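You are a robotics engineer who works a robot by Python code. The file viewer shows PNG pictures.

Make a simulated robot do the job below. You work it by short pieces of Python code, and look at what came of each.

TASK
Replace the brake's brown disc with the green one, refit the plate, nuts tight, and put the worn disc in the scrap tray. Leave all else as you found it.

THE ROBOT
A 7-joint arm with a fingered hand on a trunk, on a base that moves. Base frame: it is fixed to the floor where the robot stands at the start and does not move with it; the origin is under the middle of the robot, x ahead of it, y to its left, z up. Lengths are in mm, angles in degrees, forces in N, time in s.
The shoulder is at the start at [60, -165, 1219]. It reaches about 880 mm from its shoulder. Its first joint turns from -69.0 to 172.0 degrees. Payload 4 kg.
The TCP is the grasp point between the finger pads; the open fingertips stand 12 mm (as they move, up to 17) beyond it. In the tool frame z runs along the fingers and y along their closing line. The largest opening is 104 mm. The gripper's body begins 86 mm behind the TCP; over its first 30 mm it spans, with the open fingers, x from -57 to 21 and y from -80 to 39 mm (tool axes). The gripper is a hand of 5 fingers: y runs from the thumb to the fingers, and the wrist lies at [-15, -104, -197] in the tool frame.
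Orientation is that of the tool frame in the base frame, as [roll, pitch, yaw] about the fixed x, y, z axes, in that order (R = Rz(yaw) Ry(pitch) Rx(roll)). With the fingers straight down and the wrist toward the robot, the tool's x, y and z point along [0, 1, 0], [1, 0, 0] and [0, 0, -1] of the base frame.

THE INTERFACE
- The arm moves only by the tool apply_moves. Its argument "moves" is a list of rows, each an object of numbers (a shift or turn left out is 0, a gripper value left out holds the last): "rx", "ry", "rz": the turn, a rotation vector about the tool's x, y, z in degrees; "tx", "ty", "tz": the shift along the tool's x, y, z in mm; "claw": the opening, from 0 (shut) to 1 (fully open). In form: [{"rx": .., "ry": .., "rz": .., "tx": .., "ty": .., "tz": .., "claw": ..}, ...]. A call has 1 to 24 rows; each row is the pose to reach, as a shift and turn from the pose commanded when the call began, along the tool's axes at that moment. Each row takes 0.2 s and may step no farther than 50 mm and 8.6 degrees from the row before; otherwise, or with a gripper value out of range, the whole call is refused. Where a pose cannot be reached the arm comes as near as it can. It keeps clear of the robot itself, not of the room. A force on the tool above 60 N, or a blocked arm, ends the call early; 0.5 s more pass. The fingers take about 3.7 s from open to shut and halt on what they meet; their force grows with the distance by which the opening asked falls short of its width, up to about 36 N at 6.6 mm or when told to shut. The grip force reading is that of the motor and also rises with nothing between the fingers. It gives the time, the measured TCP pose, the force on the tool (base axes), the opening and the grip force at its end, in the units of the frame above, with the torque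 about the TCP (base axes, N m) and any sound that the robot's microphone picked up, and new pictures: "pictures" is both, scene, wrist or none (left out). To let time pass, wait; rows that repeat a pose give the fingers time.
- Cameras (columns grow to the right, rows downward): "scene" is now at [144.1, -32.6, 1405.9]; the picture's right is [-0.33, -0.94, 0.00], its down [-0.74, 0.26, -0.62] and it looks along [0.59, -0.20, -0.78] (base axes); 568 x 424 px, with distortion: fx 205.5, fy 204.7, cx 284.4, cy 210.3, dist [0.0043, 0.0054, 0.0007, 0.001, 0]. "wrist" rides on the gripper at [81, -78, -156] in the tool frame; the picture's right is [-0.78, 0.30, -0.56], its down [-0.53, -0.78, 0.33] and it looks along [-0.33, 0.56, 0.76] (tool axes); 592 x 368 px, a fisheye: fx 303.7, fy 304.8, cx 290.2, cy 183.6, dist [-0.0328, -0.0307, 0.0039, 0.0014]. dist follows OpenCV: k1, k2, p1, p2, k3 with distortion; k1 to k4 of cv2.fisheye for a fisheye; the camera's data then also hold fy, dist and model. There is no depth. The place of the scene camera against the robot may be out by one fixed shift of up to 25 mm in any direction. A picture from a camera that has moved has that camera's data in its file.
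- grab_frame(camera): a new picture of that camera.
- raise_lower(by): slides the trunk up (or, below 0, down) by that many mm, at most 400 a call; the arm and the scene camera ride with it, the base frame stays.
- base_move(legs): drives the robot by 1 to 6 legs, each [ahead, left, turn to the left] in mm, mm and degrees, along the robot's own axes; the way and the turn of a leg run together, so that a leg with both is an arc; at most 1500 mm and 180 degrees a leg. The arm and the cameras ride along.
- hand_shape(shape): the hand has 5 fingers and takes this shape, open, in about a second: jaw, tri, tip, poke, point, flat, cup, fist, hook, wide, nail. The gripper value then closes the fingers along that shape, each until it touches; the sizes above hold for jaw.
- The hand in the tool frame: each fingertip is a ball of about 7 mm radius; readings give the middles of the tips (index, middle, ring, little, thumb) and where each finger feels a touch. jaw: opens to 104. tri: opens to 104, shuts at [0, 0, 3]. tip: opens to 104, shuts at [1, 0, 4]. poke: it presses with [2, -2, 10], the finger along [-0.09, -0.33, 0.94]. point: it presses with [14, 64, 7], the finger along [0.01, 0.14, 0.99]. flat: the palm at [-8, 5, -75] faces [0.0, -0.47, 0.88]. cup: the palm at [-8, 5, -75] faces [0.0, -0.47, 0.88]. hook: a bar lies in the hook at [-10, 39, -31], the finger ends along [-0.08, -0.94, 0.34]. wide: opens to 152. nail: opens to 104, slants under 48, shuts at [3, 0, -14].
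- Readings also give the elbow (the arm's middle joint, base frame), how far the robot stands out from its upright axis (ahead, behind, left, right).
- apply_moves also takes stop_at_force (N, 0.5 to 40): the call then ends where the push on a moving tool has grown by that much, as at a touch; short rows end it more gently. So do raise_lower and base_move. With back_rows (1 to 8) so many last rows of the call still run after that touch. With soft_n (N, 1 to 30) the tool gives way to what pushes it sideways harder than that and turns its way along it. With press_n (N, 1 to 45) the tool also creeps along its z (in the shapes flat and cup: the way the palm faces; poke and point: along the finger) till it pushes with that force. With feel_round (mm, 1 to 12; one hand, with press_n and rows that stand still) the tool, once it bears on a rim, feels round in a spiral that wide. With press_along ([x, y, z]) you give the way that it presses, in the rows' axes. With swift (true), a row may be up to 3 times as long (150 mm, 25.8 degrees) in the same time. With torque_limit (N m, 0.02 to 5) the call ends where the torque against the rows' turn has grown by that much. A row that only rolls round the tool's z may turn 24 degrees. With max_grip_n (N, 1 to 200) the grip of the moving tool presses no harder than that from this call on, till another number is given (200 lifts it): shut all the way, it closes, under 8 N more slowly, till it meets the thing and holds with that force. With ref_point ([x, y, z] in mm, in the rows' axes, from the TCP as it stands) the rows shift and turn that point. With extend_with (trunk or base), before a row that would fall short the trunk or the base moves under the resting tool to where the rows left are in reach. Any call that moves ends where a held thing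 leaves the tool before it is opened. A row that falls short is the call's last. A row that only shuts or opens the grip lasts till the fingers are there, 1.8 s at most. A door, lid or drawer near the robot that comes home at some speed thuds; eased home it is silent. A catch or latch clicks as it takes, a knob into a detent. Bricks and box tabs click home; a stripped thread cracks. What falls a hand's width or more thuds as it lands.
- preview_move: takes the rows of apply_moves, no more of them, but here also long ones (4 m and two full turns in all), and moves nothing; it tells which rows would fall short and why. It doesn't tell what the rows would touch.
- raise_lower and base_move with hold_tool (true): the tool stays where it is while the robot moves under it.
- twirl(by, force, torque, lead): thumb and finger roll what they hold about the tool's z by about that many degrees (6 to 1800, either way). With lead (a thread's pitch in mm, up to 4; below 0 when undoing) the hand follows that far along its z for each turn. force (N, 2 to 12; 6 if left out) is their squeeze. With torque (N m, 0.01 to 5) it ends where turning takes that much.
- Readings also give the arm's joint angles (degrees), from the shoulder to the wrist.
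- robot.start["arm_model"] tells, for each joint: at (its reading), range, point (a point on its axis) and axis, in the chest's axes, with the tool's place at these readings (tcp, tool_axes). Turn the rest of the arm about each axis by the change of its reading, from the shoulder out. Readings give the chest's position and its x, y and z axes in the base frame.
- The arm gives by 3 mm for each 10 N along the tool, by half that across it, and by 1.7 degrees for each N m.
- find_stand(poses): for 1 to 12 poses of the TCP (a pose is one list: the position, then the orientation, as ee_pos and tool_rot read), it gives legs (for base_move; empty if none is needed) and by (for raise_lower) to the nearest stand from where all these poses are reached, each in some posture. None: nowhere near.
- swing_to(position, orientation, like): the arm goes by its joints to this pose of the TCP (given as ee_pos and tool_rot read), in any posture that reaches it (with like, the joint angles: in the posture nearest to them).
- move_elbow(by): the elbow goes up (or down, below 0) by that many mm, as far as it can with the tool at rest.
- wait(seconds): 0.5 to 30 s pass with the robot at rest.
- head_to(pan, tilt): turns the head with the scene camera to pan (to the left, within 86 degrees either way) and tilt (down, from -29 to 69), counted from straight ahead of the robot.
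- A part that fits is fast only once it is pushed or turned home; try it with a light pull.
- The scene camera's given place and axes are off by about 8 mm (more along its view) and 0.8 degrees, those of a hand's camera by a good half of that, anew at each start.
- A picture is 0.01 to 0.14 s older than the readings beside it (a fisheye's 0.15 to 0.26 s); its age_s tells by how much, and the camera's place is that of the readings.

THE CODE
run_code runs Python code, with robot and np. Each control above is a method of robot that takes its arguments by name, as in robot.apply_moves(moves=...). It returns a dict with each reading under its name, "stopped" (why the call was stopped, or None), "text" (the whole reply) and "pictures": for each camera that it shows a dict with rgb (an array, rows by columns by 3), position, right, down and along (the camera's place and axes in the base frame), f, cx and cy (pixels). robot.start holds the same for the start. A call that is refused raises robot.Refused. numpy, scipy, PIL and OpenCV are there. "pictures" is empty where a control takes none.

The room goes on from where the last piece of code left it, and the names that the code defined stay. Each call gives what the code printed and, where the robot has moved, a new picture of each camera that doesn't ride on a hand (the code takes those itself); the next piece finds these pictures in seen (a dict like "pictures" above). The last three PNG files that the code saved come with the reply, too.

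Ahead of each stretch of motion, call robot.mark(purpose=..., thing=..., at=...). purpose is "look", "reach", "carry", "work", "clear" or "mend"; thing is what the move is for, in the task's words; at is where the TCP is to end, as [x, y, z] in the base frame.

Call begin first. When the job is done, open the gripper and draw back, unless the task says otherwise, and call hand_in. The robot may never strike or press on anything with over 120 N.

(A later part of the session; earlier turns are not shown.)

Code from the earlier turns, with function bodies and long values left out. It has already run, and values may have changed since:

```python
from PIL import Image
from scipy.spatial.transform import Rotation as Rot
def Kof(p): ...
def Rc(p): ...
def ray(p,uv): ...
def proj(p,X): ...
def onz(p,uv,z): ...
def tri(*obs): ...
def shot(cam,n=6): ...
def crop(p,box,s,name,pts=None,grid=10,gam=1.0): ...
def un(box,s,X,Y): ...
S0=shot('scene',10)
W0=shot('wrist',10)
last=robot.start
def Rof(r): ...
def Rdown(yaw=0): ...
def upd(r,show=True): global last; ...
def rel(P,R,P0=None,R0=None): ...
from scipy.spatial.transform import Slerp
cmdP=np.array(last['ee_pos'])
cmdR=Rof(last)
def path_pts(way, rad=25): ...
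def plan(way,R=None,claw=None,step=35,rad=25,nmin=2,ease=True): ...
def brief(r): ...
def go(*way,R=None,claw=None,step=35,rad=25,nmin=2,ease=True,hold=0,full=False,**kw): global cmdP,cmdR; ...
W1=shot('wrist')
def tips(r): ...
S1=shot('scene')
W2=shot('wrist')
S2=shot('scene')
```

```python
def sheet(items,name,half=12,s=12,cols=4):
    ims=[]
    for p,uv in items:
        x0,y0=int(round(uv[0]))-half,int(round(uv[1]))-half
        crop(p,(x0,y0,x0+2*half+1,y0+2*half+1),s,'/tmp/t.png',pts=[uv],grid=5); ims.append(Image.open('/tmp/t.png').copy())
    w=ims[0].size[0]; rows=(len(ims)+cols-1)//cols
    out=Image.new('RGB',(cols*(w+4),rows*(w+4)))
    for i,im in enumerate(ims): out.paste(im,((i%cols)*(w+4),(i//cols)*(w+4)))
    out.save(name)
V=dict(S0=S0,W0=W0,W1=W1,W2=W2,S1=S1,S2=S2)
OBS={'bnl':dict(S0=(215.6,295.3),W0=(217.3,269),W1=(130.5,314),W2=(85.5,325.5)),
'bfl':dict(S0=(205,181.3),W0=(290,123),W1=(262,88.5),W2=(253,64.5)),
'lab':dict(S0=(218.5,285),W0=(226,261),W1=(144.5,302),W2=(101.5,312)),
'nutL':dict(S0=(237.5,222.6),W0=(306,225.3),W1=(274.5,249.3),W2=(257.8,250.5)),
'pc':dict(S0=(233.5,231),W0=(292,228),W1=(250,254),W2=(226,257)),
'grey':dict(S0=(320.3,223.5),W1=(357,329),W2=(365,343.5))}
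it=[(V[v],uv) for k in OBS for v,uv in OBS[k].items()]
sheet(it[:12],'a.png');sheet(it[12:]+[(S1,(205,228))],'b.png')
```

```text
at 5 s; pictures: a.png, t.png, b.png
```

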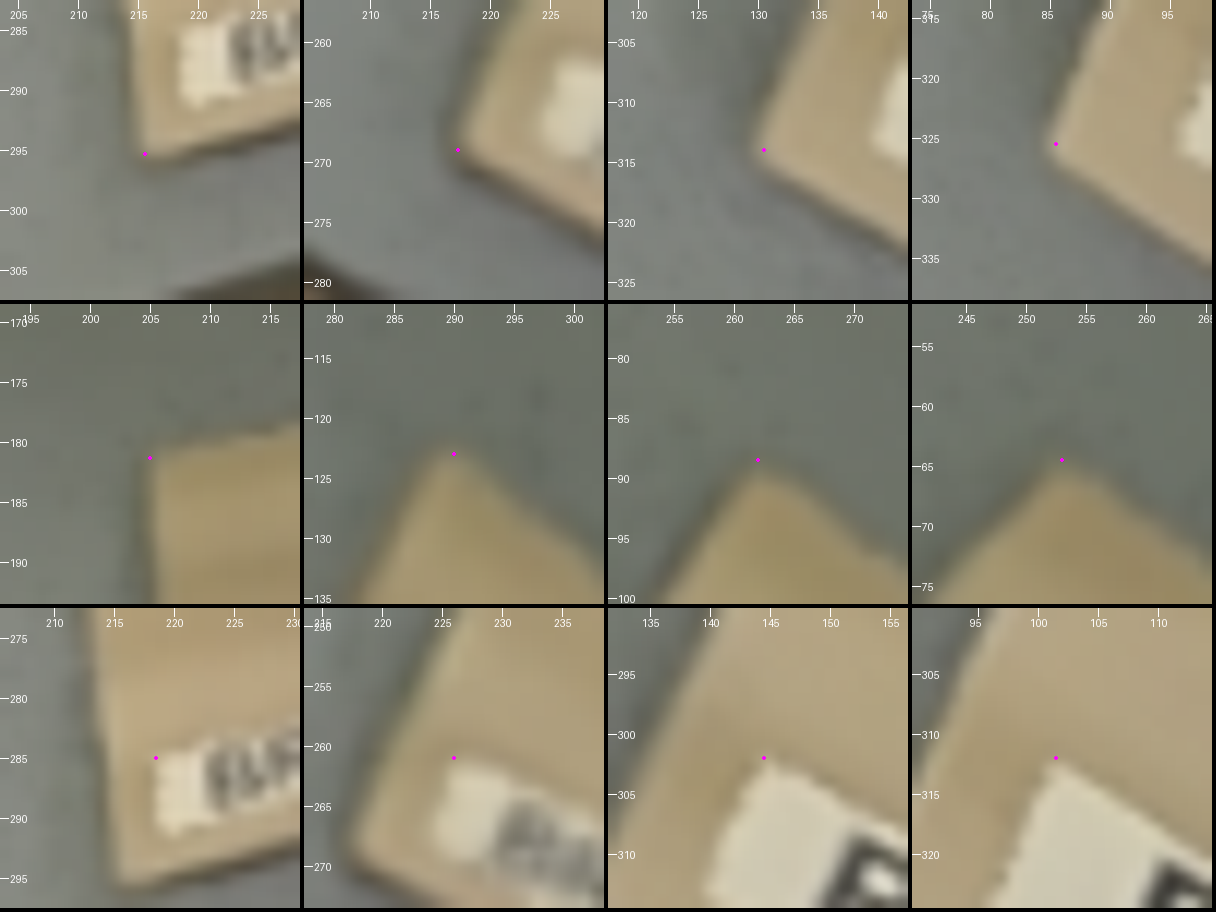

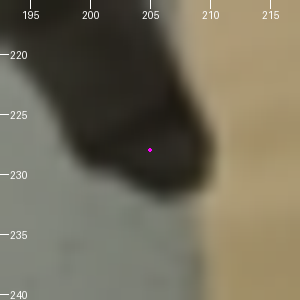

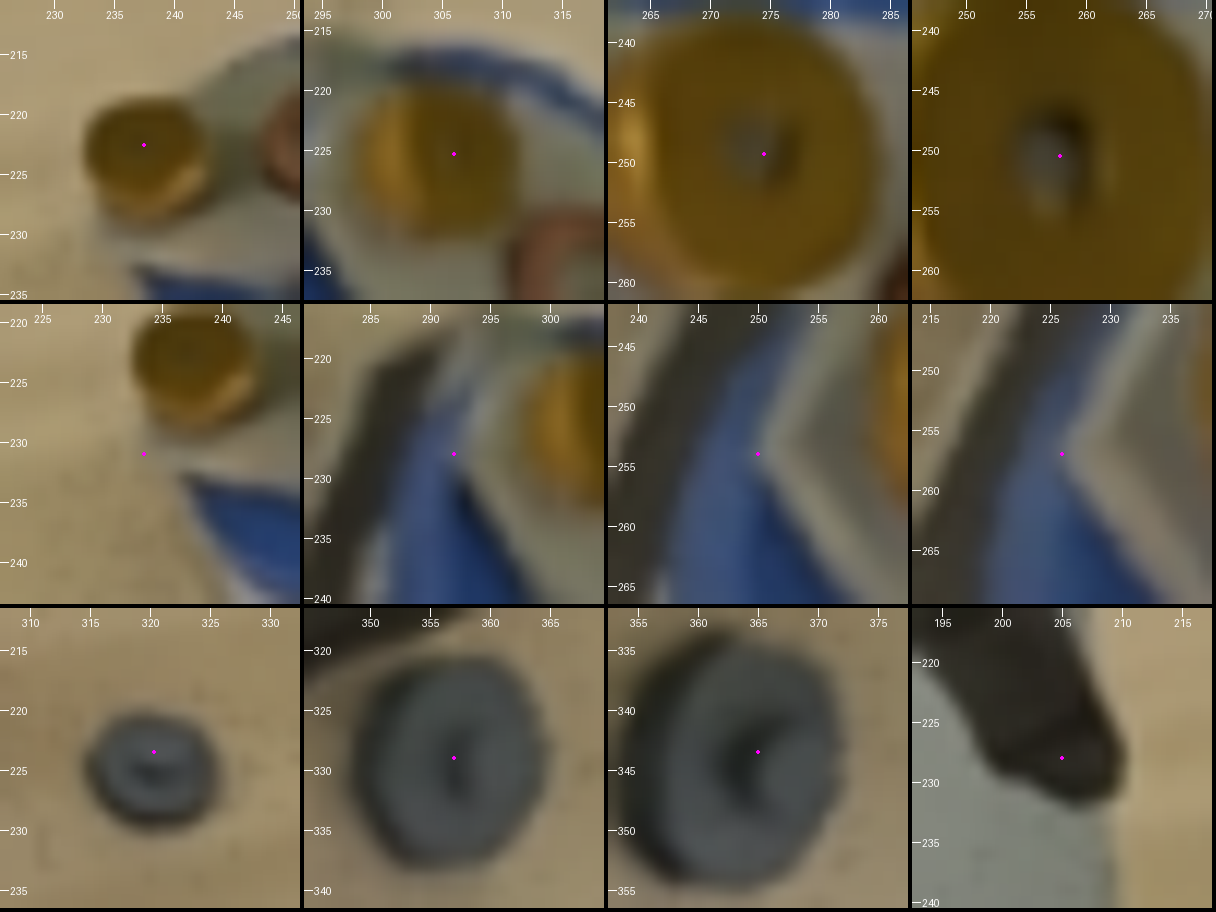

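```python
from scipy.optimize import least_squares
import io
def sheet(items,name,half=12,s=12,cols=4):
    ims=[]
    for p,uv in items:
        x0,y0=int(round(uv[0]))-half,int(round(uv[1]))-half
        crop(p,(x0,y0,x0+2*half+1,y0+2*half+1),s,'/tmp/t.bmp',pts=[uv],grid=5); ims.append(Image.open('/tmp/t.bmp').copy())
    w=ims[0].size[0]; rows=(len(ims)+cols-1)//cols
    out=Image.new('RGB',(cols*(w+4),rows*(w+4)))
    for i,im in enumerate(ims): out.paste(im,((i%cols)*(w+4),(i//cols)*(w+4)))
    out.save(name)
OBS['bnl'].update(S0=(215.2,295.6),W1=(130.6,314.6),W2=(85.7,326.5),W0=(217.6,269.2))
OBS['nutL'].update(W0=(306.4,225.3))
OBS['grey']=dict(S0=(320.3,224.2),W1=(358,329.2),W2=(364,344.2))
del OBS['pc']['S0']
TIPS=[('S1',4,(205.8,227.5),1.0),('S2',4,(231.8,222.5),1.0),('W1',0,(301.5,189.5),1.5),('W2',0,(297.7,197),1.5),('W1',4,(264.5,292.5),3),('W2',4,(268,283.5),3)]
def corr(p,c):
    q=dict(p);R=Rc(p);U,_,Vt=np.linalg.svd(R);R=U@Vt
    q['position']=p['position']+R@c[:3];R=R@Rot.from_rotvec(c[3:],degrees=True).as_matrix()
    q['right'],q['down'],q['along']=R.T;return q
def BA(flat=('bnl','bfl','lab'),show=True):
    names=list(OBS);vs=list(V)
    x0=np.r_[np.zeros(12),np.concatenate([tri(*[(V[v],uv) for v,uv in OBS[k].items()])[0] for k in names]),np.zeros(6*len(vs))]
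    n=12+3*len(names)
    def f(x):
        cw,cs=x[:6],x[6:12];X=dict(zip(names,x[12:n].reshape(-1,3)));e=x[n:].reshape(-1,6)
        C={v:corr(V[v],(cw if v[0]=='W' else cs)+e[i]) for i,v in enumerate(vs)}
        res=[cw/np.array([3,3,4,.35,.35,.35]),cs/np.array([14,14,16,.6,.6,.6]),(e/np.array([.5,.5,.5,.06,.06,.06])).ravel()]
        for k in names:
            for v,uv in OBS[k].items(): res.append((proj(C[v],X[k])[0]-uv)/0.4)
        for v,i,uv,sg in TIPS: res.append((proj(C[v],tips(V[v]['r'])[i])[0]-uv)/sg)
        z=np.array([X[k][2] for k in flat]);res.append((z-z.mean())/0.4)
        return np.concatenate(res)
    s=least_squares(f,x0,loss='soft_l1',f_scale=2);sd=np.sqrt(np.diag(np.linalg.inv(s.jac.T@s.jac)))
    if show:
        print('cost',2*s.cost,len(s.fun)-len(x0));print('cw',s.x[:6].round(2),sd[:6].round(2));print('cs',s.x[6:12].round(2),sd[6:12].round(2))
        for i,k in enumerate(names): print(k,s.x[12+3*i:15+3*i].round(1),sd[12+3*i:15+3*i].round(1))
    return s.x[:6],s.x[6:12],dict(zip(names,s.x[12:n].reshape(-1,3)))
np.set_printoptions(suppress=True,precision=2)
cw,cs,PX=BA()
def C(p): return corr(p,cw if p['model']=='fisheye' else cs)
for v,i,uv,sg in TIPS: print(v,i,proj(C(V[v]),tips(V[v]['r'])[i])[0]-uv)
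def circ(c,r,n=36): 
    a=np.linspace(0,2*np.pi,n,endpoint=False);return np.array(c)+np.c_[r*np.cos(a),r*np.sin(a),0*a]
N=PX['nutL']
crop(W2,(215,215,325,310),10,'a.png',pts=proj(C(W2),np.r_[circ(N,12),circ(N-[0,0,10],12)]))
print('nutR',onz(C(S0),(267.3,216),N[2]),'hub',tri((C(S0),(253,222)),(C(W1),(295.6,267.2))))
```

```text
cost 34.98713628221621 41
cw [ 0.62  2.76  4.9  -0.2   0.02  0.11] [0.97 1.04 2.84 0.16 0.17 0.3 ]
cs [ -4.62  11.77 -16.02  -0.67   0.23  -0.69] [3.52 3.49 4.15 0.35 0.34 0.37]
bnl [319.7  89.9 867.5] [1.9 1.6 2.9]
bfl [745.   75.4 867.6] [3.5 1.8 2.9]
lab [343.1  80.3 867.5] [1.8 1.5 2.9]
nutL [449.8  -7.3 967.6] [1.7 1.4 3.1]
pc [438.6   8.9 947.6] [2.1 1.8 4.8]
grey [ 429.6 -249.3  875.9] [2.  3.7 4.3]
S1 4 [-0.08 -0.65]
S2 4 [-0.51  0.17]
W1 0 [ 0.15 -0.05]
W2 0 [-0.83  2.34]
W1 4 [ 3.51 -3.92]
W2 4 [-0.31 -0.95]
nutR [446.37 -86.65 967.61] hub (array([447.4, -46.4, 955.3]), [0.6, 0.6])
at 5 s; pictures: a.png
```

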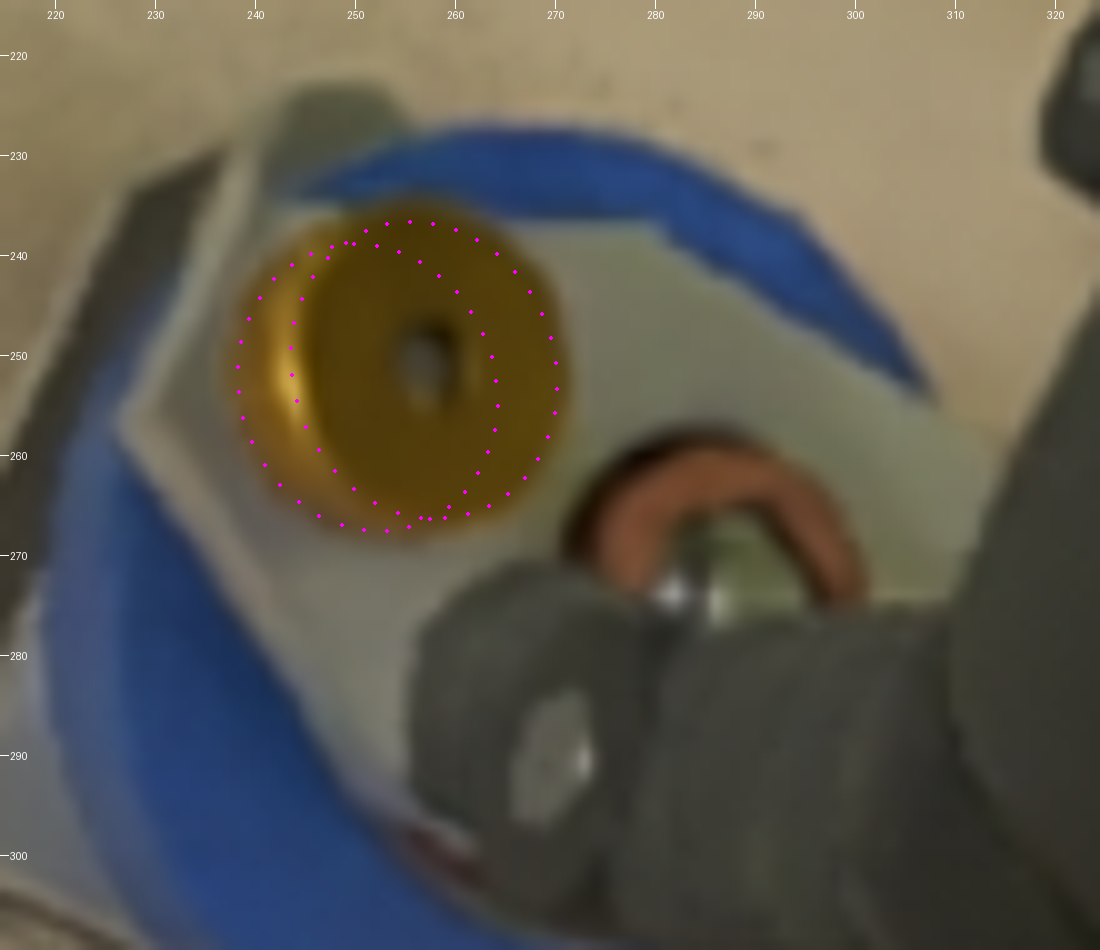

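```python
def look(name,box=(215,170,335,310),s=8,pts=None,f='a.png'):
    W=shot('wrist');W['r']=last;W['cmd']=cmdP.copy();PICS[name]=W
    P=tips(last)[[0,4]] if pts is None else np.r_[tips(last)[[0,4]],pts]
    crop(W,box,s,f,pts=proj(C(W),P));print('cam-implied tcp',camtcp(W),'cmd',cmdP);return W
PICS={}
Rtc=Rot.from_matrix([Rof(W['r']).T@Rc(W) for W in (W0,W1,W2)]).mean().as_matrix()
def camR(W): return Rc(W)@Rtc.T
def camtcp(W): return W['position']-camR(W)@np.array([81.3,-78,-156])
for W in (W0,W1,W2): print(camtcp(W),W['r']['ee_pos'])
robot.mark(purpose='reach',thing='left nut',at=[450,-7,968])
go([449.8,-7.5,995],[449.8,-7.5,969],stop_at_force=5)
W3=look('W3',pts=circ(N,13))
```

```text
[ 260.89  175.1  1265.25] [260.5, 173.6, 1265.3]
[ 408.21   46.18 1090.46] [409.4, 45.8, 1090.6]
[ 445.91    2.19 1027.46] [444.6, 2.7, 1027.1]
{'stopped': None, 'time_s': 8.2, 'ee_pos': [449.2, -6.6, 968.5], 'tool_rot': [179.8, 0.1, 90.0], 'contact_force': [0.6, -0.4, 0.0], 'wrist_torque': [-0.01, -0.04, 0.01], 'opening': 44.3, 'grasp_force': 0.0, 'shape': 'tip', 'fingertips': [[-0.1, 29.9, 3.8], [-8.8, -4.0, -47.4], [-25.0, -6.9, -54.9], [-36.2, -7.9, -62.7], [0.1, -30.6, 3.1]], 'joint angles': [111.1, 26.3, -122.2, 128.9, -128.0, 71.3, -66.6], "joints allow a turn about the tool's z of": [290.0, -60.0]}
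cam-implied tcp [450.21  -8.32 968.4 ] cmd [449.8  -7.5 969. ]
at 8 s; pictures: scene, a.png
```

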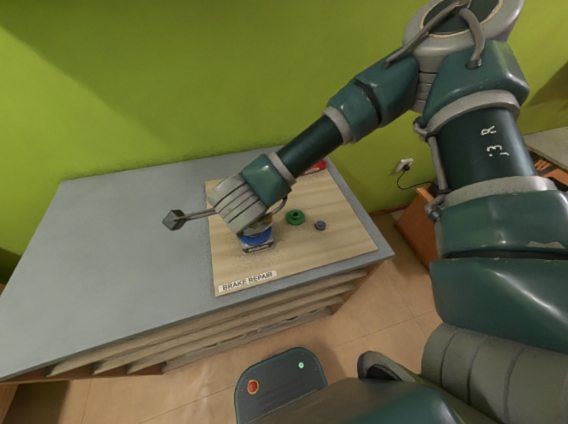

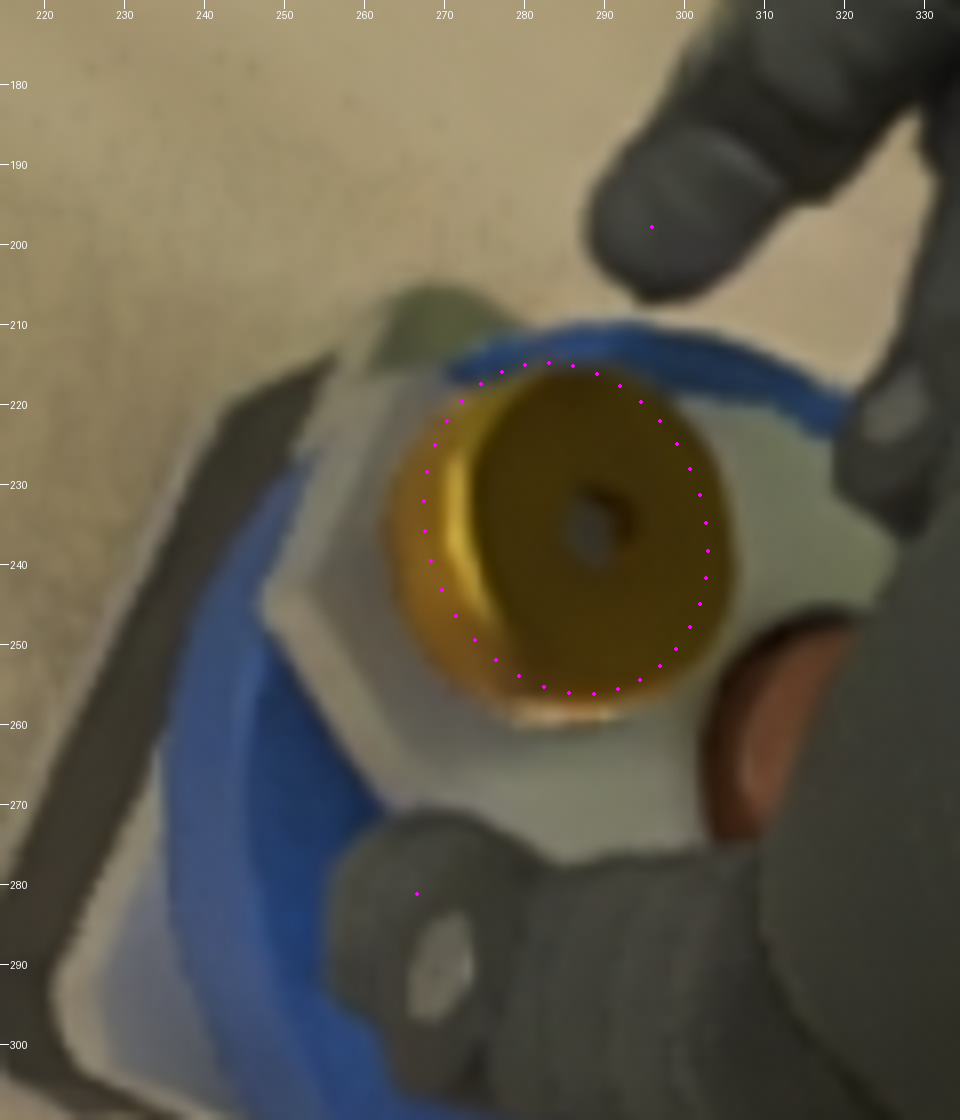

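```python
def fuse(W):
    if 'raw' not in W: W['raw']={k:W[k] for k in('position','right','down','along')}
    raw=W['raw'];Rm=Rot.from_matrix([camR(raw),Rof(W['r'])]).mean().as_matrix()
    a=raw['position']-Rm@np.array([81.3,-78,-156]);b=np.array(W['r']['ee_pos'])
    P=(a+b)/2
    W['P']=P;W['R']=Rm;W['position']=P+Rm@np.array([81.3,-78,-156]);W['right'],W['down'],W['along']=(Rm@Rtc).T
    W['r']=dict(W['r']);W['r']['P']=P;W['r']['R']=Rm
    return W
def tips(r): return r.get('P',np.array(r['ee_pos']))+np.array(r['fingertips'])@r.get('R',Rof(r)).T
for W in (W0,W1,W2,W3): fuse(W);print(W['P'],Rot.from_matrix(W['R']).as_euler('xyz',degrees=True))
V['W3']=W3
OBS['nutL']['W3']=(289.8,235.6);OBS['pc']['W3']=(246.3,245.5)
for k in ('bnl','bfl','lab','grey'): print(k,proj(C(W3),PX[k]))
sheet([(W3,proj(C(W3),PX[k])[0]) for k in ('bnl','bfl','lab','grey')]+[(W3,OBS['nutL']['W3']),(W3,OBS['pc']['W3'])],'a.png')
cw,cs,PX=BA()
```

```text
[ 260.64  174.42 1265.21] [-179.83   -0.04   90.03]
[ 408.84   45.95 1090.57] [179.81   0.06  89.98]
[ 445.28    2.41 1027.31] [179.92   0.07  90.09]
[449.76  -7.44 968.48] [179.84   0.1   89.99]
bnl [[ 68.23 332.69]]
bfl [[265.39  38.08]]
lab [[ 86.87 315.59]]
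grey [[391.59 347.04]]
cost 33.99708716312777 45
cw [ 0.12  2.83  5.57 -0.17  0.14 -0.  ] [0.85 0.88 2.85 0.14 0.15 0.29]
cs [ -6.31  12.11 -14.7   -0.55   0.35  -0.87] [3.44 3.37 4.07 0.33 0.34 0.36]
bnl [320.2  88.8 868.2] [1.8 1.5 2.9]
bfl [744.4  74.9 868.3] [3.3 1.7 2.9]
lab [343.5  79.3 868.2] [1.8 1.5 2.9]
nutL [449.2  -6.9 970.1] [1.7 1.4 3. ]
pc [438.4   8.6 948.5] [2.  1.8 4.6]
grey [ 430.1 -248.6  878.1] [2.  3.7 4.2]
at 8 s; pictures: a.png
```

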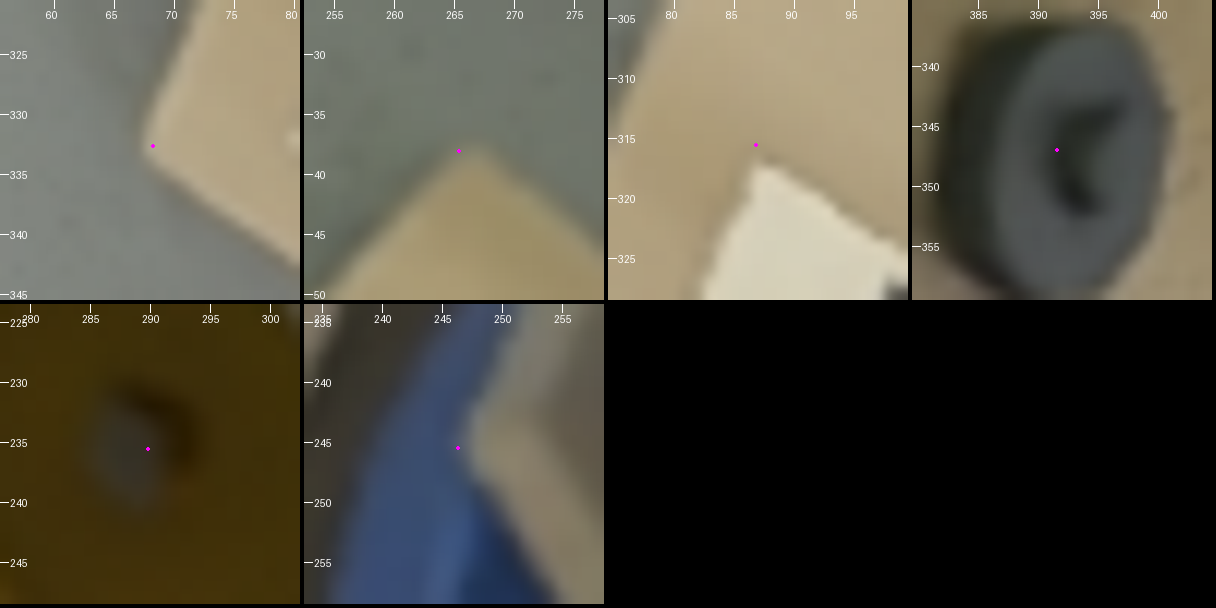

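```python
OBS['bnl']['W3']=(67.8,333.3);OBS['bfl']['W3']=(266,37);OBS['lab']['W3']=(87,316.3);OBS['grey']['W3']=(393.6,347.5)
cw,cs,PX=BA()
def look(name,box=(215,170,335,310),s=8,pts=None,f='a.png',gam=1.0):
    W=shot('wrist');W['r']=last;W['cmd']=cmdP.copy();fuse(W);PICS[name]=W
    P=tips(W['r'])[[0,4]] if pts is None else np.r_[tips(W['r'])[[0,4]],pts]
    crop(W,box,s,f,pts=proj(C(W),P),gam=gam);print('fused tcp',W['P'],'cmd',cmdP);return W
def grip(c,n=1,**kw):
    r=upd(robot.apply_moves(moves=[dict(claw=float(c))]*n,**kw),False);brief(r);return r
r=grip(0.22,2)
W4=look('W4',pts=circ(PX['nutL'],13))
```

```text
cost 38.76353136463453 53
cw [ 0.16  2.93  6.11 -0.17  0.14 -0.05] [0.84 0.86 2.83 0.13 0.14 0.29]
cs [ -6.48  12.43 -12.38  -0.52   0.25  -0.91] [3.37 3.32 3.8  0.33 0.34 0.36]
bnl [320.4  88.8 869.9] [1.8 1.5 2.6]
bfl [742.5  75.3 870. ] [3.  1.7 2.7]
lab [343.6  79.1 869.8] [1.7 1.5 2.6]
nutL [448.6  -6.5 971.2] [1.6 1.4 2.8]
pc [438.    8.8 949.7] [2.  1.7 4.4]
grey [ 429.5 -245.5  881.4] [1.9 3.1 3.6]
{'stopped': None, 'time_s': 9.9, 'ee_pos': [449.2, -6.6, 968.7], 'tool_rot': [179.8, 0.1, 90.1], 'contact_force': [-1.3, -0.2, 1.0], 'mean force': [-0.2, -0.3, -0.03], 'wrist_torque': [0.01, -0.02, -0.01], 'opening': 22.3, 'grasp_force': 5.2, 'shape': 'tip', 'fingertips': [[0.6, 18.3, 3.3], [-7.9, -3.5, -56.0], [-25.3, -7.0, -62.9], [-35.9, -8.1, -67.5], [0.5, -18.2, 3.3]], 'touch': [[0.6, 13.4, 3.3], None, None, None, [1.3, -11.7, 2.7]], 'joint angles': [111.1, 26.3, -122.2, 128.9, -128.0, 71.3, -66.6], "joints allow a turn about the tool's z of": [290.0, -60.0]}
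fused tcp [449.77  -7.41 968.64] cmd [449.8  -7.5 969. ]
at 10 s; pictures: scene, a.png
```

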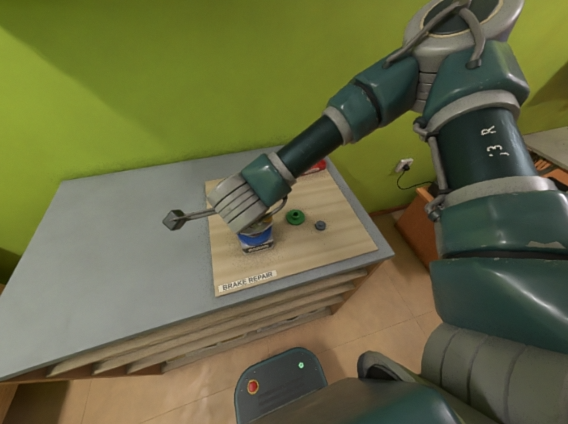

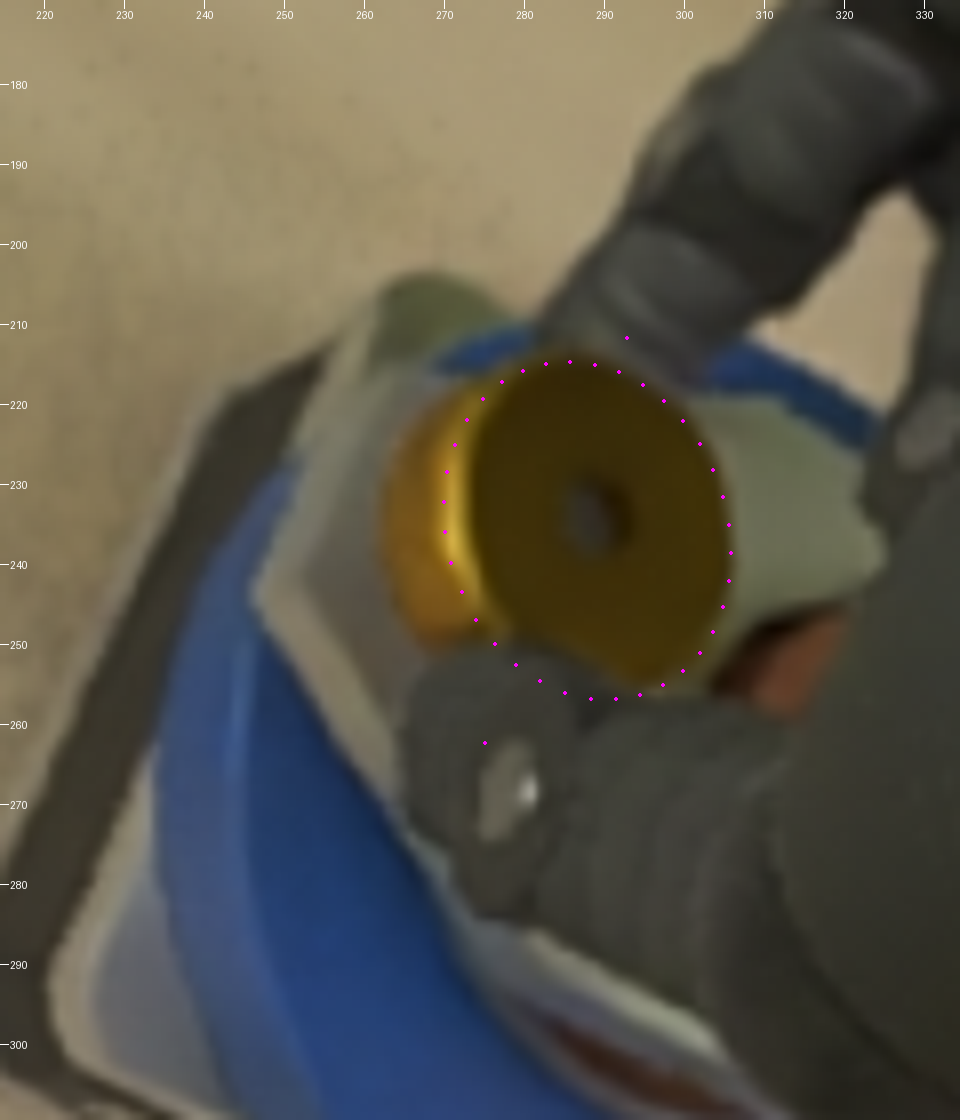

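```python
GL=np.array([450.2,-7.0,968.6])
robot.mark(purpose='work',thing='left nut',at=[450,-7,975])
r=upd(robot.twirl(by=-720,force=8,lead=-1.25))
W5=look('W5',pts=circ(PX['nutL'],13))
```

```text
time_s: 62.4
ee_pos: [450.0, -7.2, 972.1]
tool_rot: [179.8, 0.8, 90.6]
contact_force: [-0.4, -0.1, -0.5]
mean force: [-0.52, 0.06, -0.28]
wrist_torque: [-0.01, -0.03, -0.01]
opening: 32.6
grasp_force: 0.1
shape: tip
fingertips: [[0.9, 22.5, 4.3], [-9.9, -3.9, -49.3], [-24.4, -5.5, -58.6], [-37.7, -6.3, -63.8], [0.4, -23.4, 3.7]]
joint angles: [103.5, 29.8, -113.9, 128.7, -129.3, 78.0, -73.1]
elbow: [358.5, -318.6, 1285.0]
trunk travel left (down, up): [-714.0, 196.0]
robot x, y, heading: [-2.8, 2.9, -0.2]
stands out: [498.0, 240.0, 240.0, 393.0]
chest position: [2.5, -2.7, 1218.8]
chest axes: [[1.0, 0.0, -0.0025], [0.0, 1.0, 0.0019], [0.0025, -0.0019, 1.0]]
head pan, tilt: [-19.1, 51.6]
fingers rolled: -720.0
strokes: 5
fused tcp [450.33  -6.97 970.85] cmd [449.8  -7.5 969. ]
at 62 s; pictures: scene, a.png
```

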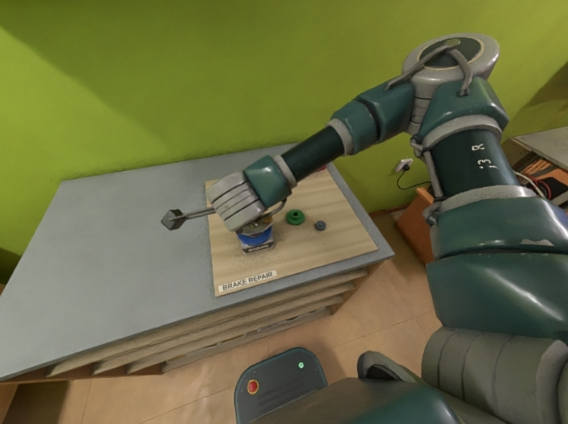

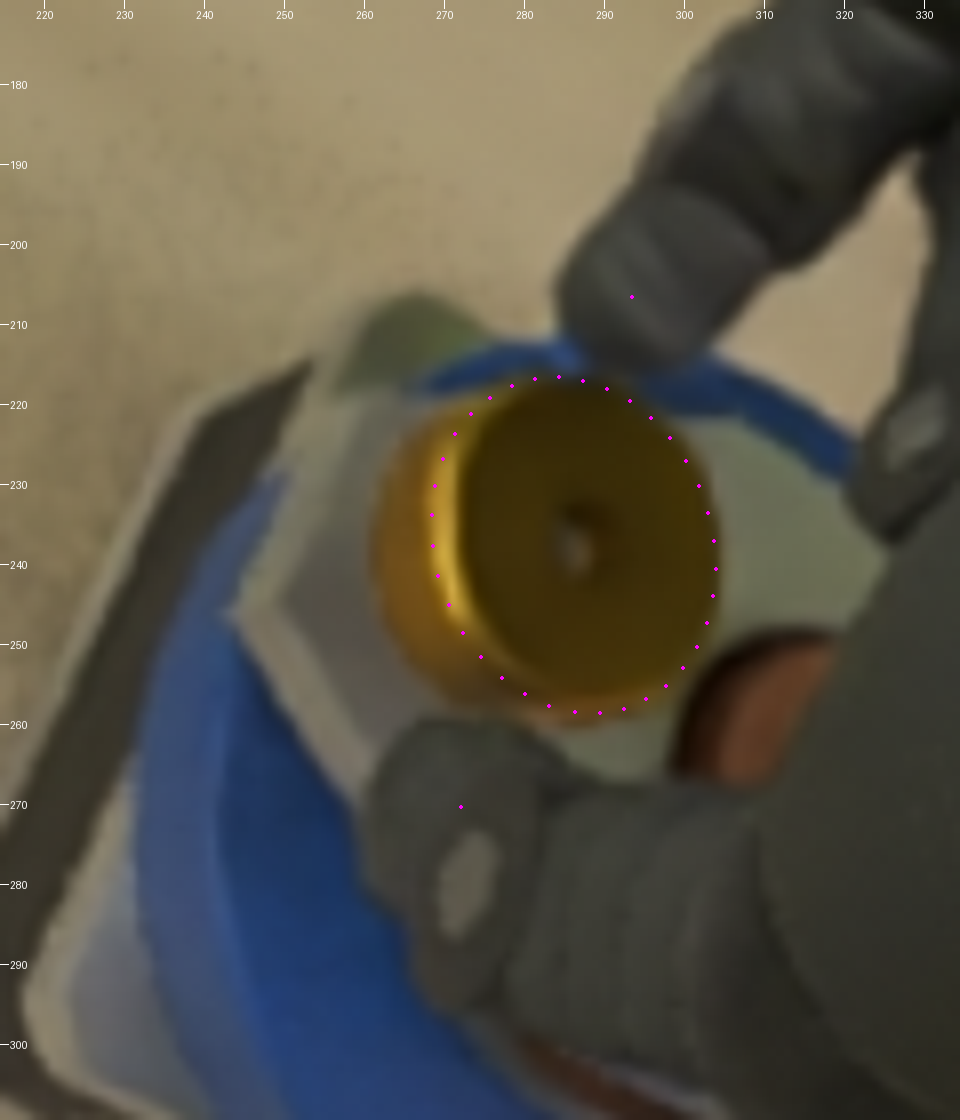

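```python
import datetime
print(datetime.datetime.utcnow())
r=upd(robot.twirl(by=-1800,force=8,lead=-1.0))
W6=look('W6',pts=circ(PX['nutL'],13))
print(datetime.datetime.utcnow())
```

```text
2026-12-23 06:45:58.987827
time_s: 112.9
ee_pos: [451.3, -7.1, 979.0]
tool_rot: [-179.8, 1.6, 131.3]
contact_force: [0.2, -0.1, -0.2]
wrist_torque: [-0.03, 0.01, 0.0]
opening: 19.1
grasp_force: 8.1
shape: tip
fingertips: [[0.2, 16.4, 4.2], [-8.2, -2.2, -59.3], [-24.9, -4.4, -64.8], [-37.0, -5.3, -71.5], [0.1, -18.9, 2.8]]
touch: [[0.1, 11.6, 3.3], -, -, -, [-0.5, -12.8, 2.7]]
joint angles: [109.3, 40.1, -119.8, 127.3, -124.2, 45.3, -118.3]
elbow: [319.9, -372.3, 1299.4]
trunk travel left (down, up): [-714.0, 196.0]
robot x, y, heading: [-2.8, 2.9, -0.2]
stands out: [507.0, 240.0, 240.0, 449.0]
chest position: [2.8, -3.5, 1218.3]
chest axes: [[1.0, 0.0, -0.0025], [0.0, 1.0, 0.0022], [0.0025, -0.0022, 1.0]]
head pan, tilt: [-19.1, 51.6]
fingers rolled: -760.0
strokes: 5
stopped: it has come off its thread and is still held
fused tcp [450.46  -6.33 978.84] cmd [449.8  -7.5 969. ]
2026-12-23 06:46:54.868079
at 113 s; pictures: scene, a.png
```

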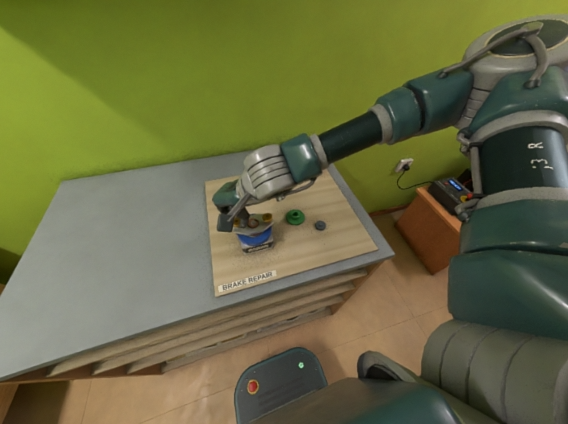

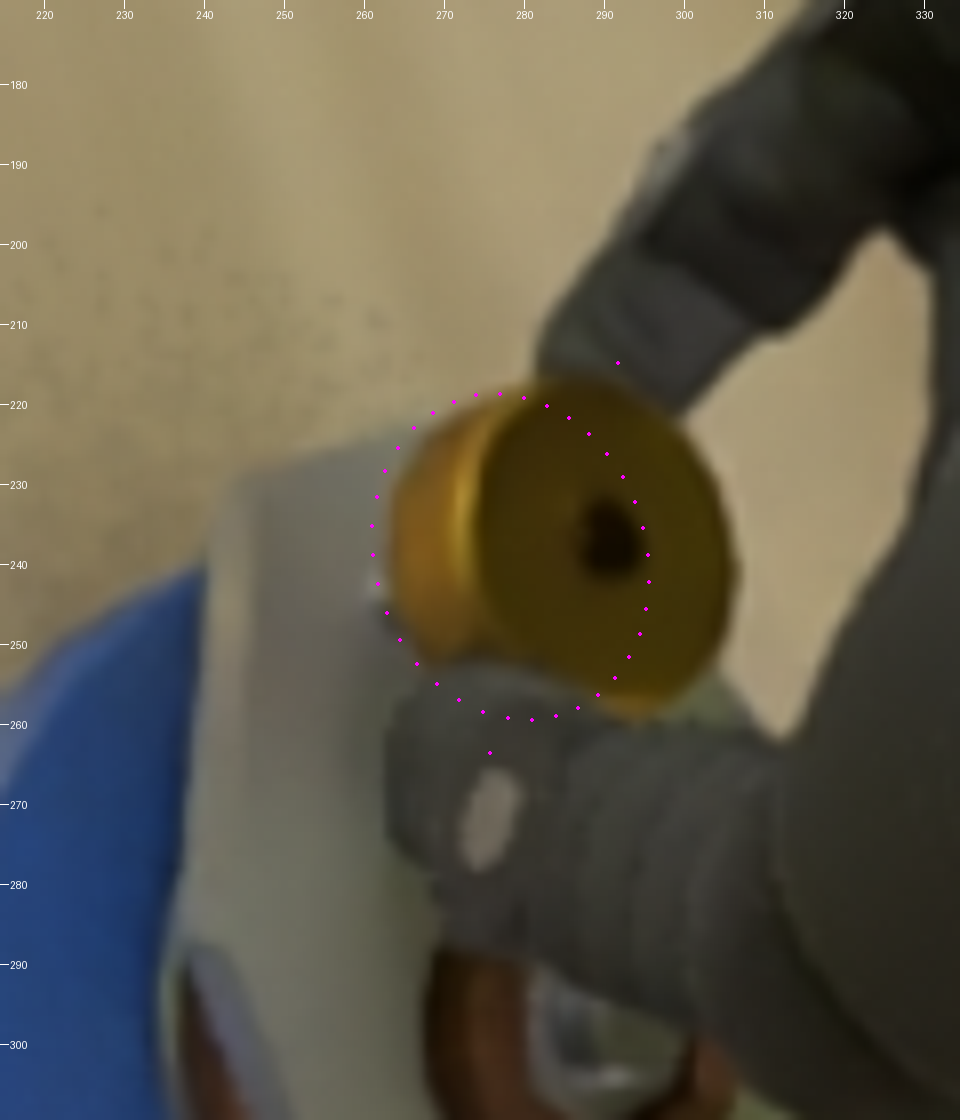

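```python
def sync(W=None):
    global cmdP,cmdR
    if W is None: W=shot('wrist',1);W['r']=last;fuse(W)
    cmdP=W['P'].copy();cmdR=W['R'].copy()
sync(W6)
def plan(way,R=None,claw=None,step=35,rad=25,nmin=2,ease=True,rwin=(0,1),cfrom=0):
    P0,R0=cmdP,cmdR; R=R0 if R is None else R
    pts=path_pts([P0]+list(way),rad); s=np.r_[0,np.cumsum(np.linalg.norm(np.diff(pts,axis=0),axis=1))]
    ang=np.degrees(Rot.from_matrix(R0.T@R).magnitude())/(rwin[1]-rwin[0]); k=1.43 if ease else 1
    n=int(min(24,max(nmin,np.ceil(k*s[-1]/step),np.ceil(k*ang/8))))
    t=np.arange(1,n+1)/n; u=(0.25*t+0.75*(1-np.cos(np.pi*t))/2) if ease else t
    sl=Slerp([0,1],Rot.from_matrix([R0,R])); rows=[]
    for ui in np.clip(u,0,1):
        P=np.array([np.interp(ui*s[-1],s,pts[:,j]) for j in range(3)]) if s[-1]>1e-6 else P0
        row=rel(P,sl(np.clip((ui-rwin[0])/(rwin[1]-rwin[0]),0,1)).as_matrix(),P0,R0)
        if claw is not None and ui>=cfrom: row['claw']=float(claw)
        rows.append(row)
    return rows,pts[-1],R
def go(*way,R=None,claw=None,step=35,rad=25,nmin=2,ease=True,hold=0,full=False,rwin=(0,1),cfrom=0,**kw):
    global cmdP,cmdR
    rows,P,R=plan(way,R,claw,step,rad,nmin,ease,rwin,cfrom)
    rows=rows+[rows[-1]]*hold
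    pv=robot.preview_move(moves=rows)['text']
    if not pv.startswith('every row'): print('NOT MOVED',pv); raise RuntimeError('unreachable')
    r=upd(robot.apply_moves(moves=rows,**kw),full)
    if not full: brief(r)
    if r['stopped'] or 'press_n' in kw or 'soft_n' in kw: sync()
    else: cmdP,cmdR=P,R
    return r
crop(W6,(0,0,592,368),2,'b.png',grid=50)
robot.mark(purpose='carry',thing='left nut',at=[590,35,879])
go([cmdP[0],cmdP[1],1015],[590,35,1000],[590,35,895],R=Rdown(),rwin=(0.1,0.85),rad=40)
W7=look('W7',box=(0,0,592,368),s=2)
```

```text
{'stopped': None, 'time_s': 115.6, 'ee_pos': [590.0, 34.7, 893.9], 'tool_rot': [-180.0, 0.1, 90.1], 'contact_force': [-0.1, -0.4, 0.1], 'wrist_torque': [0.01, 0.01, -0.01], 'opening': 19.1, 'grasp_force': 35.9, 'shape': 'tip', 'fingertips': [[0.2, 20.9, 4.1], [-9.9, -2.4, -58.2], [-24.9, -5.2, -64.8], [-37.0, -5.3, -71.5], [1.0, -13.1, 2.0]], 'touch': [[-0.4, 16.6, 4.2], None, None, None, [1.1, -8.4, 1.3]], 'joint angles': [95.4, 17.2, -118.7, 94.6, -129.1, 59.9, -83.7], "joints allow a turn about the tool's z of": [120.0, -40.0]}
fused tcp [589.45  35.32 894.29] cmd [590.  35. 895.]
at 116 s; pictures: scene, b.png, a.png
```

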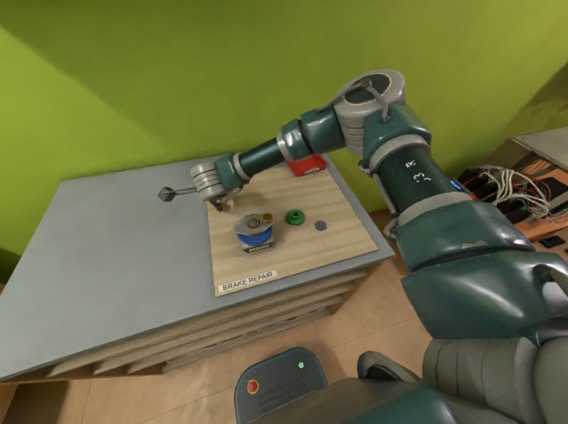

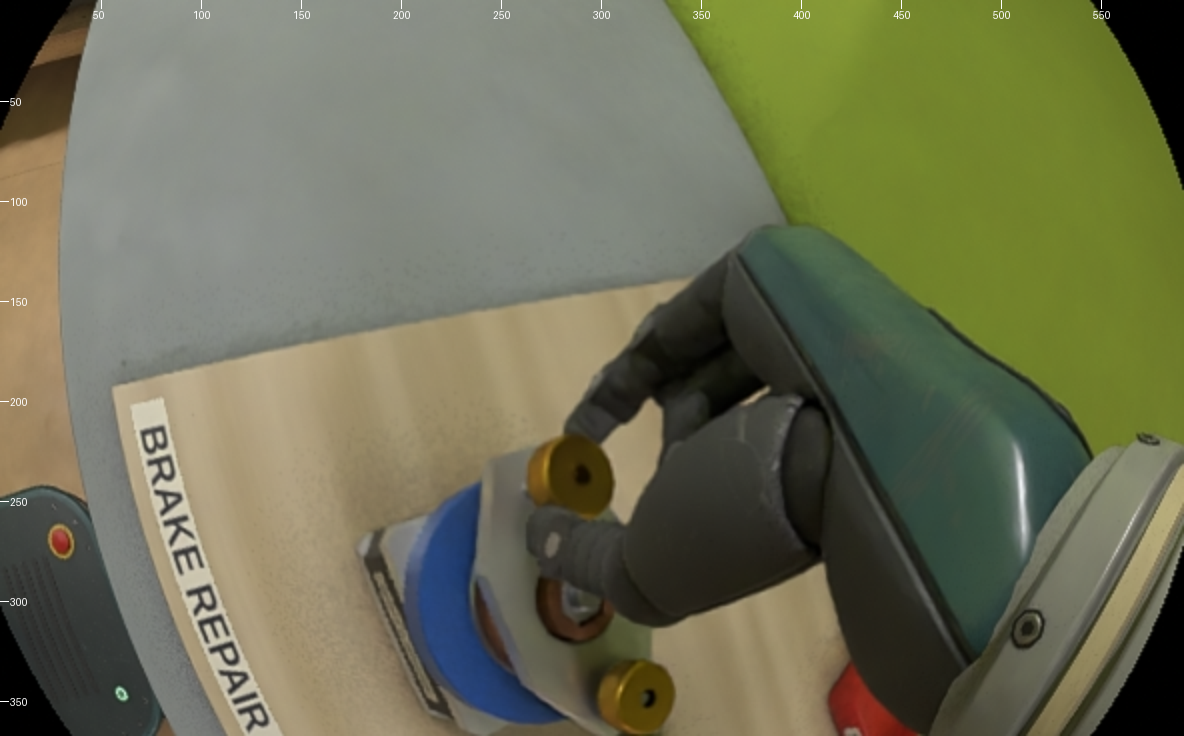

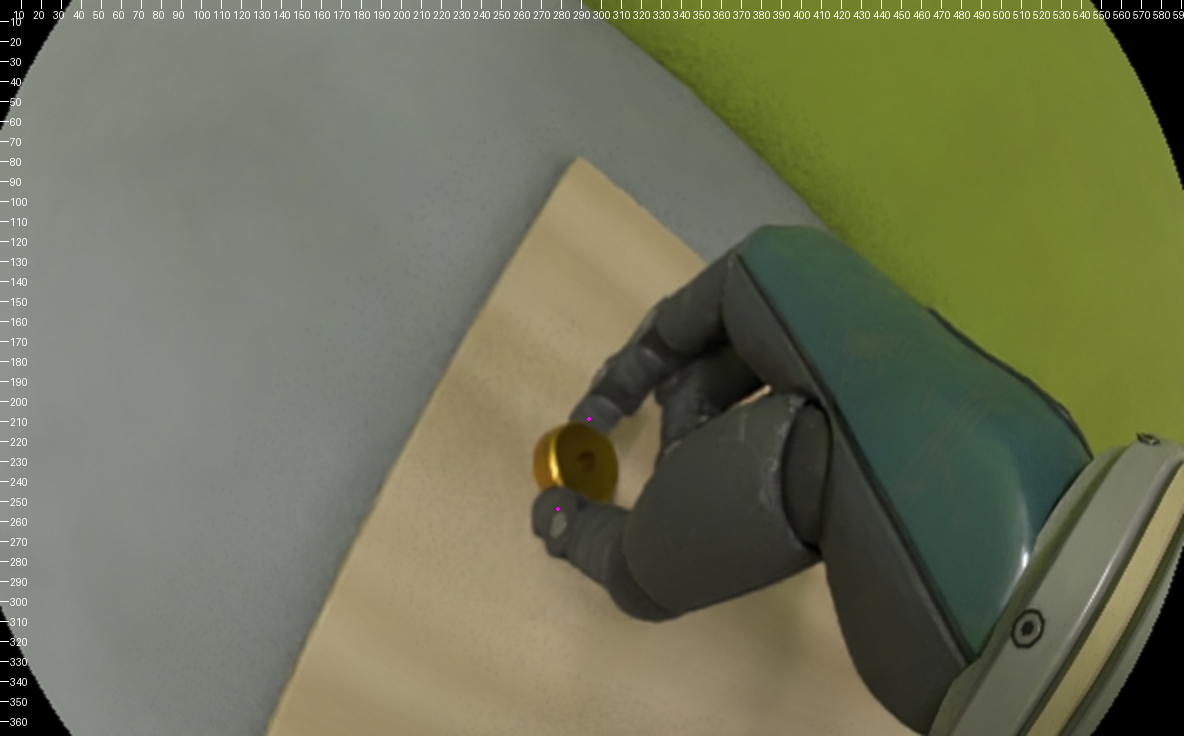

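```python
r=go([590,35,872],step=3,ease=False,stop_at_force=2)
W8=look('W8',f='a.png')
```

```text
{'stopped': "stopped in row 6: the force on the tool changed by as much as was asked; the commanded pose now lies on the row's line, as far along as the tool got", 'time_s': 117.2, 'ee_pos': [589.1, 36.2, 883.2], 'tool_rot': [-180.0, 0.1, 90.1], 'contact_force': [-0.8, -0.7, -0.7], 'wrist_torque': [-0.03, 0.0, -0.03], 'opening': 19.3, 'grasp_force': 36.2, 'shape': 'tip', 'fingertips': [[-0.2, 19.4, 4.1], [-9.9, -2.4, -58.2], [-24.9, -5.2, -64.8], [-37.0, -5.3, -71.5], [-1.5, -12.9, 1.2]], 'touch': [[0.4, 15.9, 4.6], None, None, None, [-1.9, -9.2, 2.5]], 'joint angles': [94.3, 16.5, -119.7, 93.5, -130.3, 58.9, -82.7], "joints allow a turn about the tool's z of": [120.0, -40.0], 'stopped in row 6': "the force on the tool changed by as much as was asked; the commanded pose now lies on the row's line, as far along as the tool got"}
fused tcp [589.39  36.5  882.85] cmd [589.39  36.5  882.85]
at 117 s; pictures: scene, a.png
```

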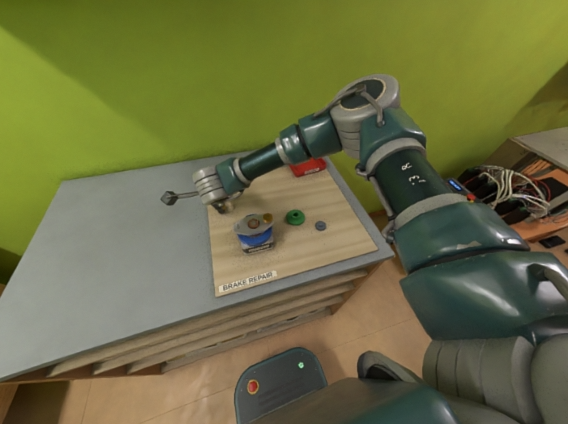

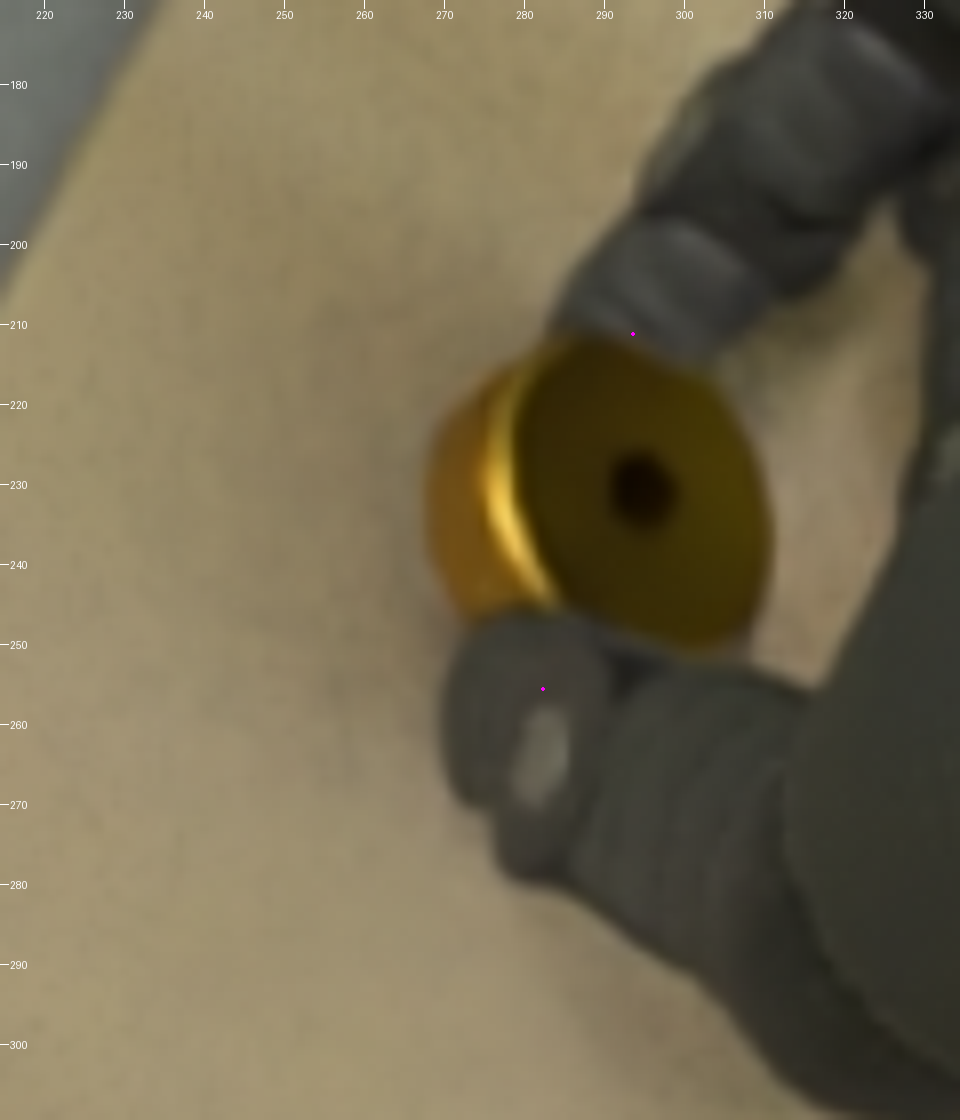

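```python
robot.mark(purpose='clear',thing='left nut',at=[589,36,883])
grip(0.42)
W9=look('W9',f='a.png')
V['W6']=W6;V['W7']=W7
OBS['bnl']['W6']=(56,192.5);OBS['lab']['W6']=(81,198);OBS['bfl']['W7']=(289,77)
OBS['nutR']=dict(S0=(267.3,216),W6=(324,348))
sheet([(W6,OBS['bnl']['W6']),(W6,OBS['lab']['W6']),(W7,OBS['bfl']['W7']),(S0,(267.3,216)),(W6,(324,348))],'b.png')
crop(W6,(200,205,350,368),7,'c.png')
```

```text
{'stopped': None, 'time_s': 118.7, 'ee_pos': [588.9, 36.9, 882.8], 'tool_rot': [-180.0, 0.0, 90.1], 'contact_force': [0.1, 0.1, 0.9], 'mean force': [0.14, 0.07, 0.29], 'wrist_torque': [0.02, 0.03, -0.01], 'opening': 44.1, 'grasp_force': 0.1, 'shape': 'tip', 'fingertips': [[-0.1, 29.9, 4.2], [-9.3, -3.6, -47.3], [-24.5, -7.7, -58.1], [-36.9, -8.0, -64.7], [0.2, -30.4, 3.5]], 'joint angles': [94.2, 16.4, -119.7, 93.6, -130.4, 59.0, -82.6], "joints allow a turn about the tool's z of": [120.0, -40.0]}
fused tcp [588.93  36.73 882.65] cmd [589.39  36.5  882.85]
at 119 s; pictures: scene, a.png, b.png, c.png
```

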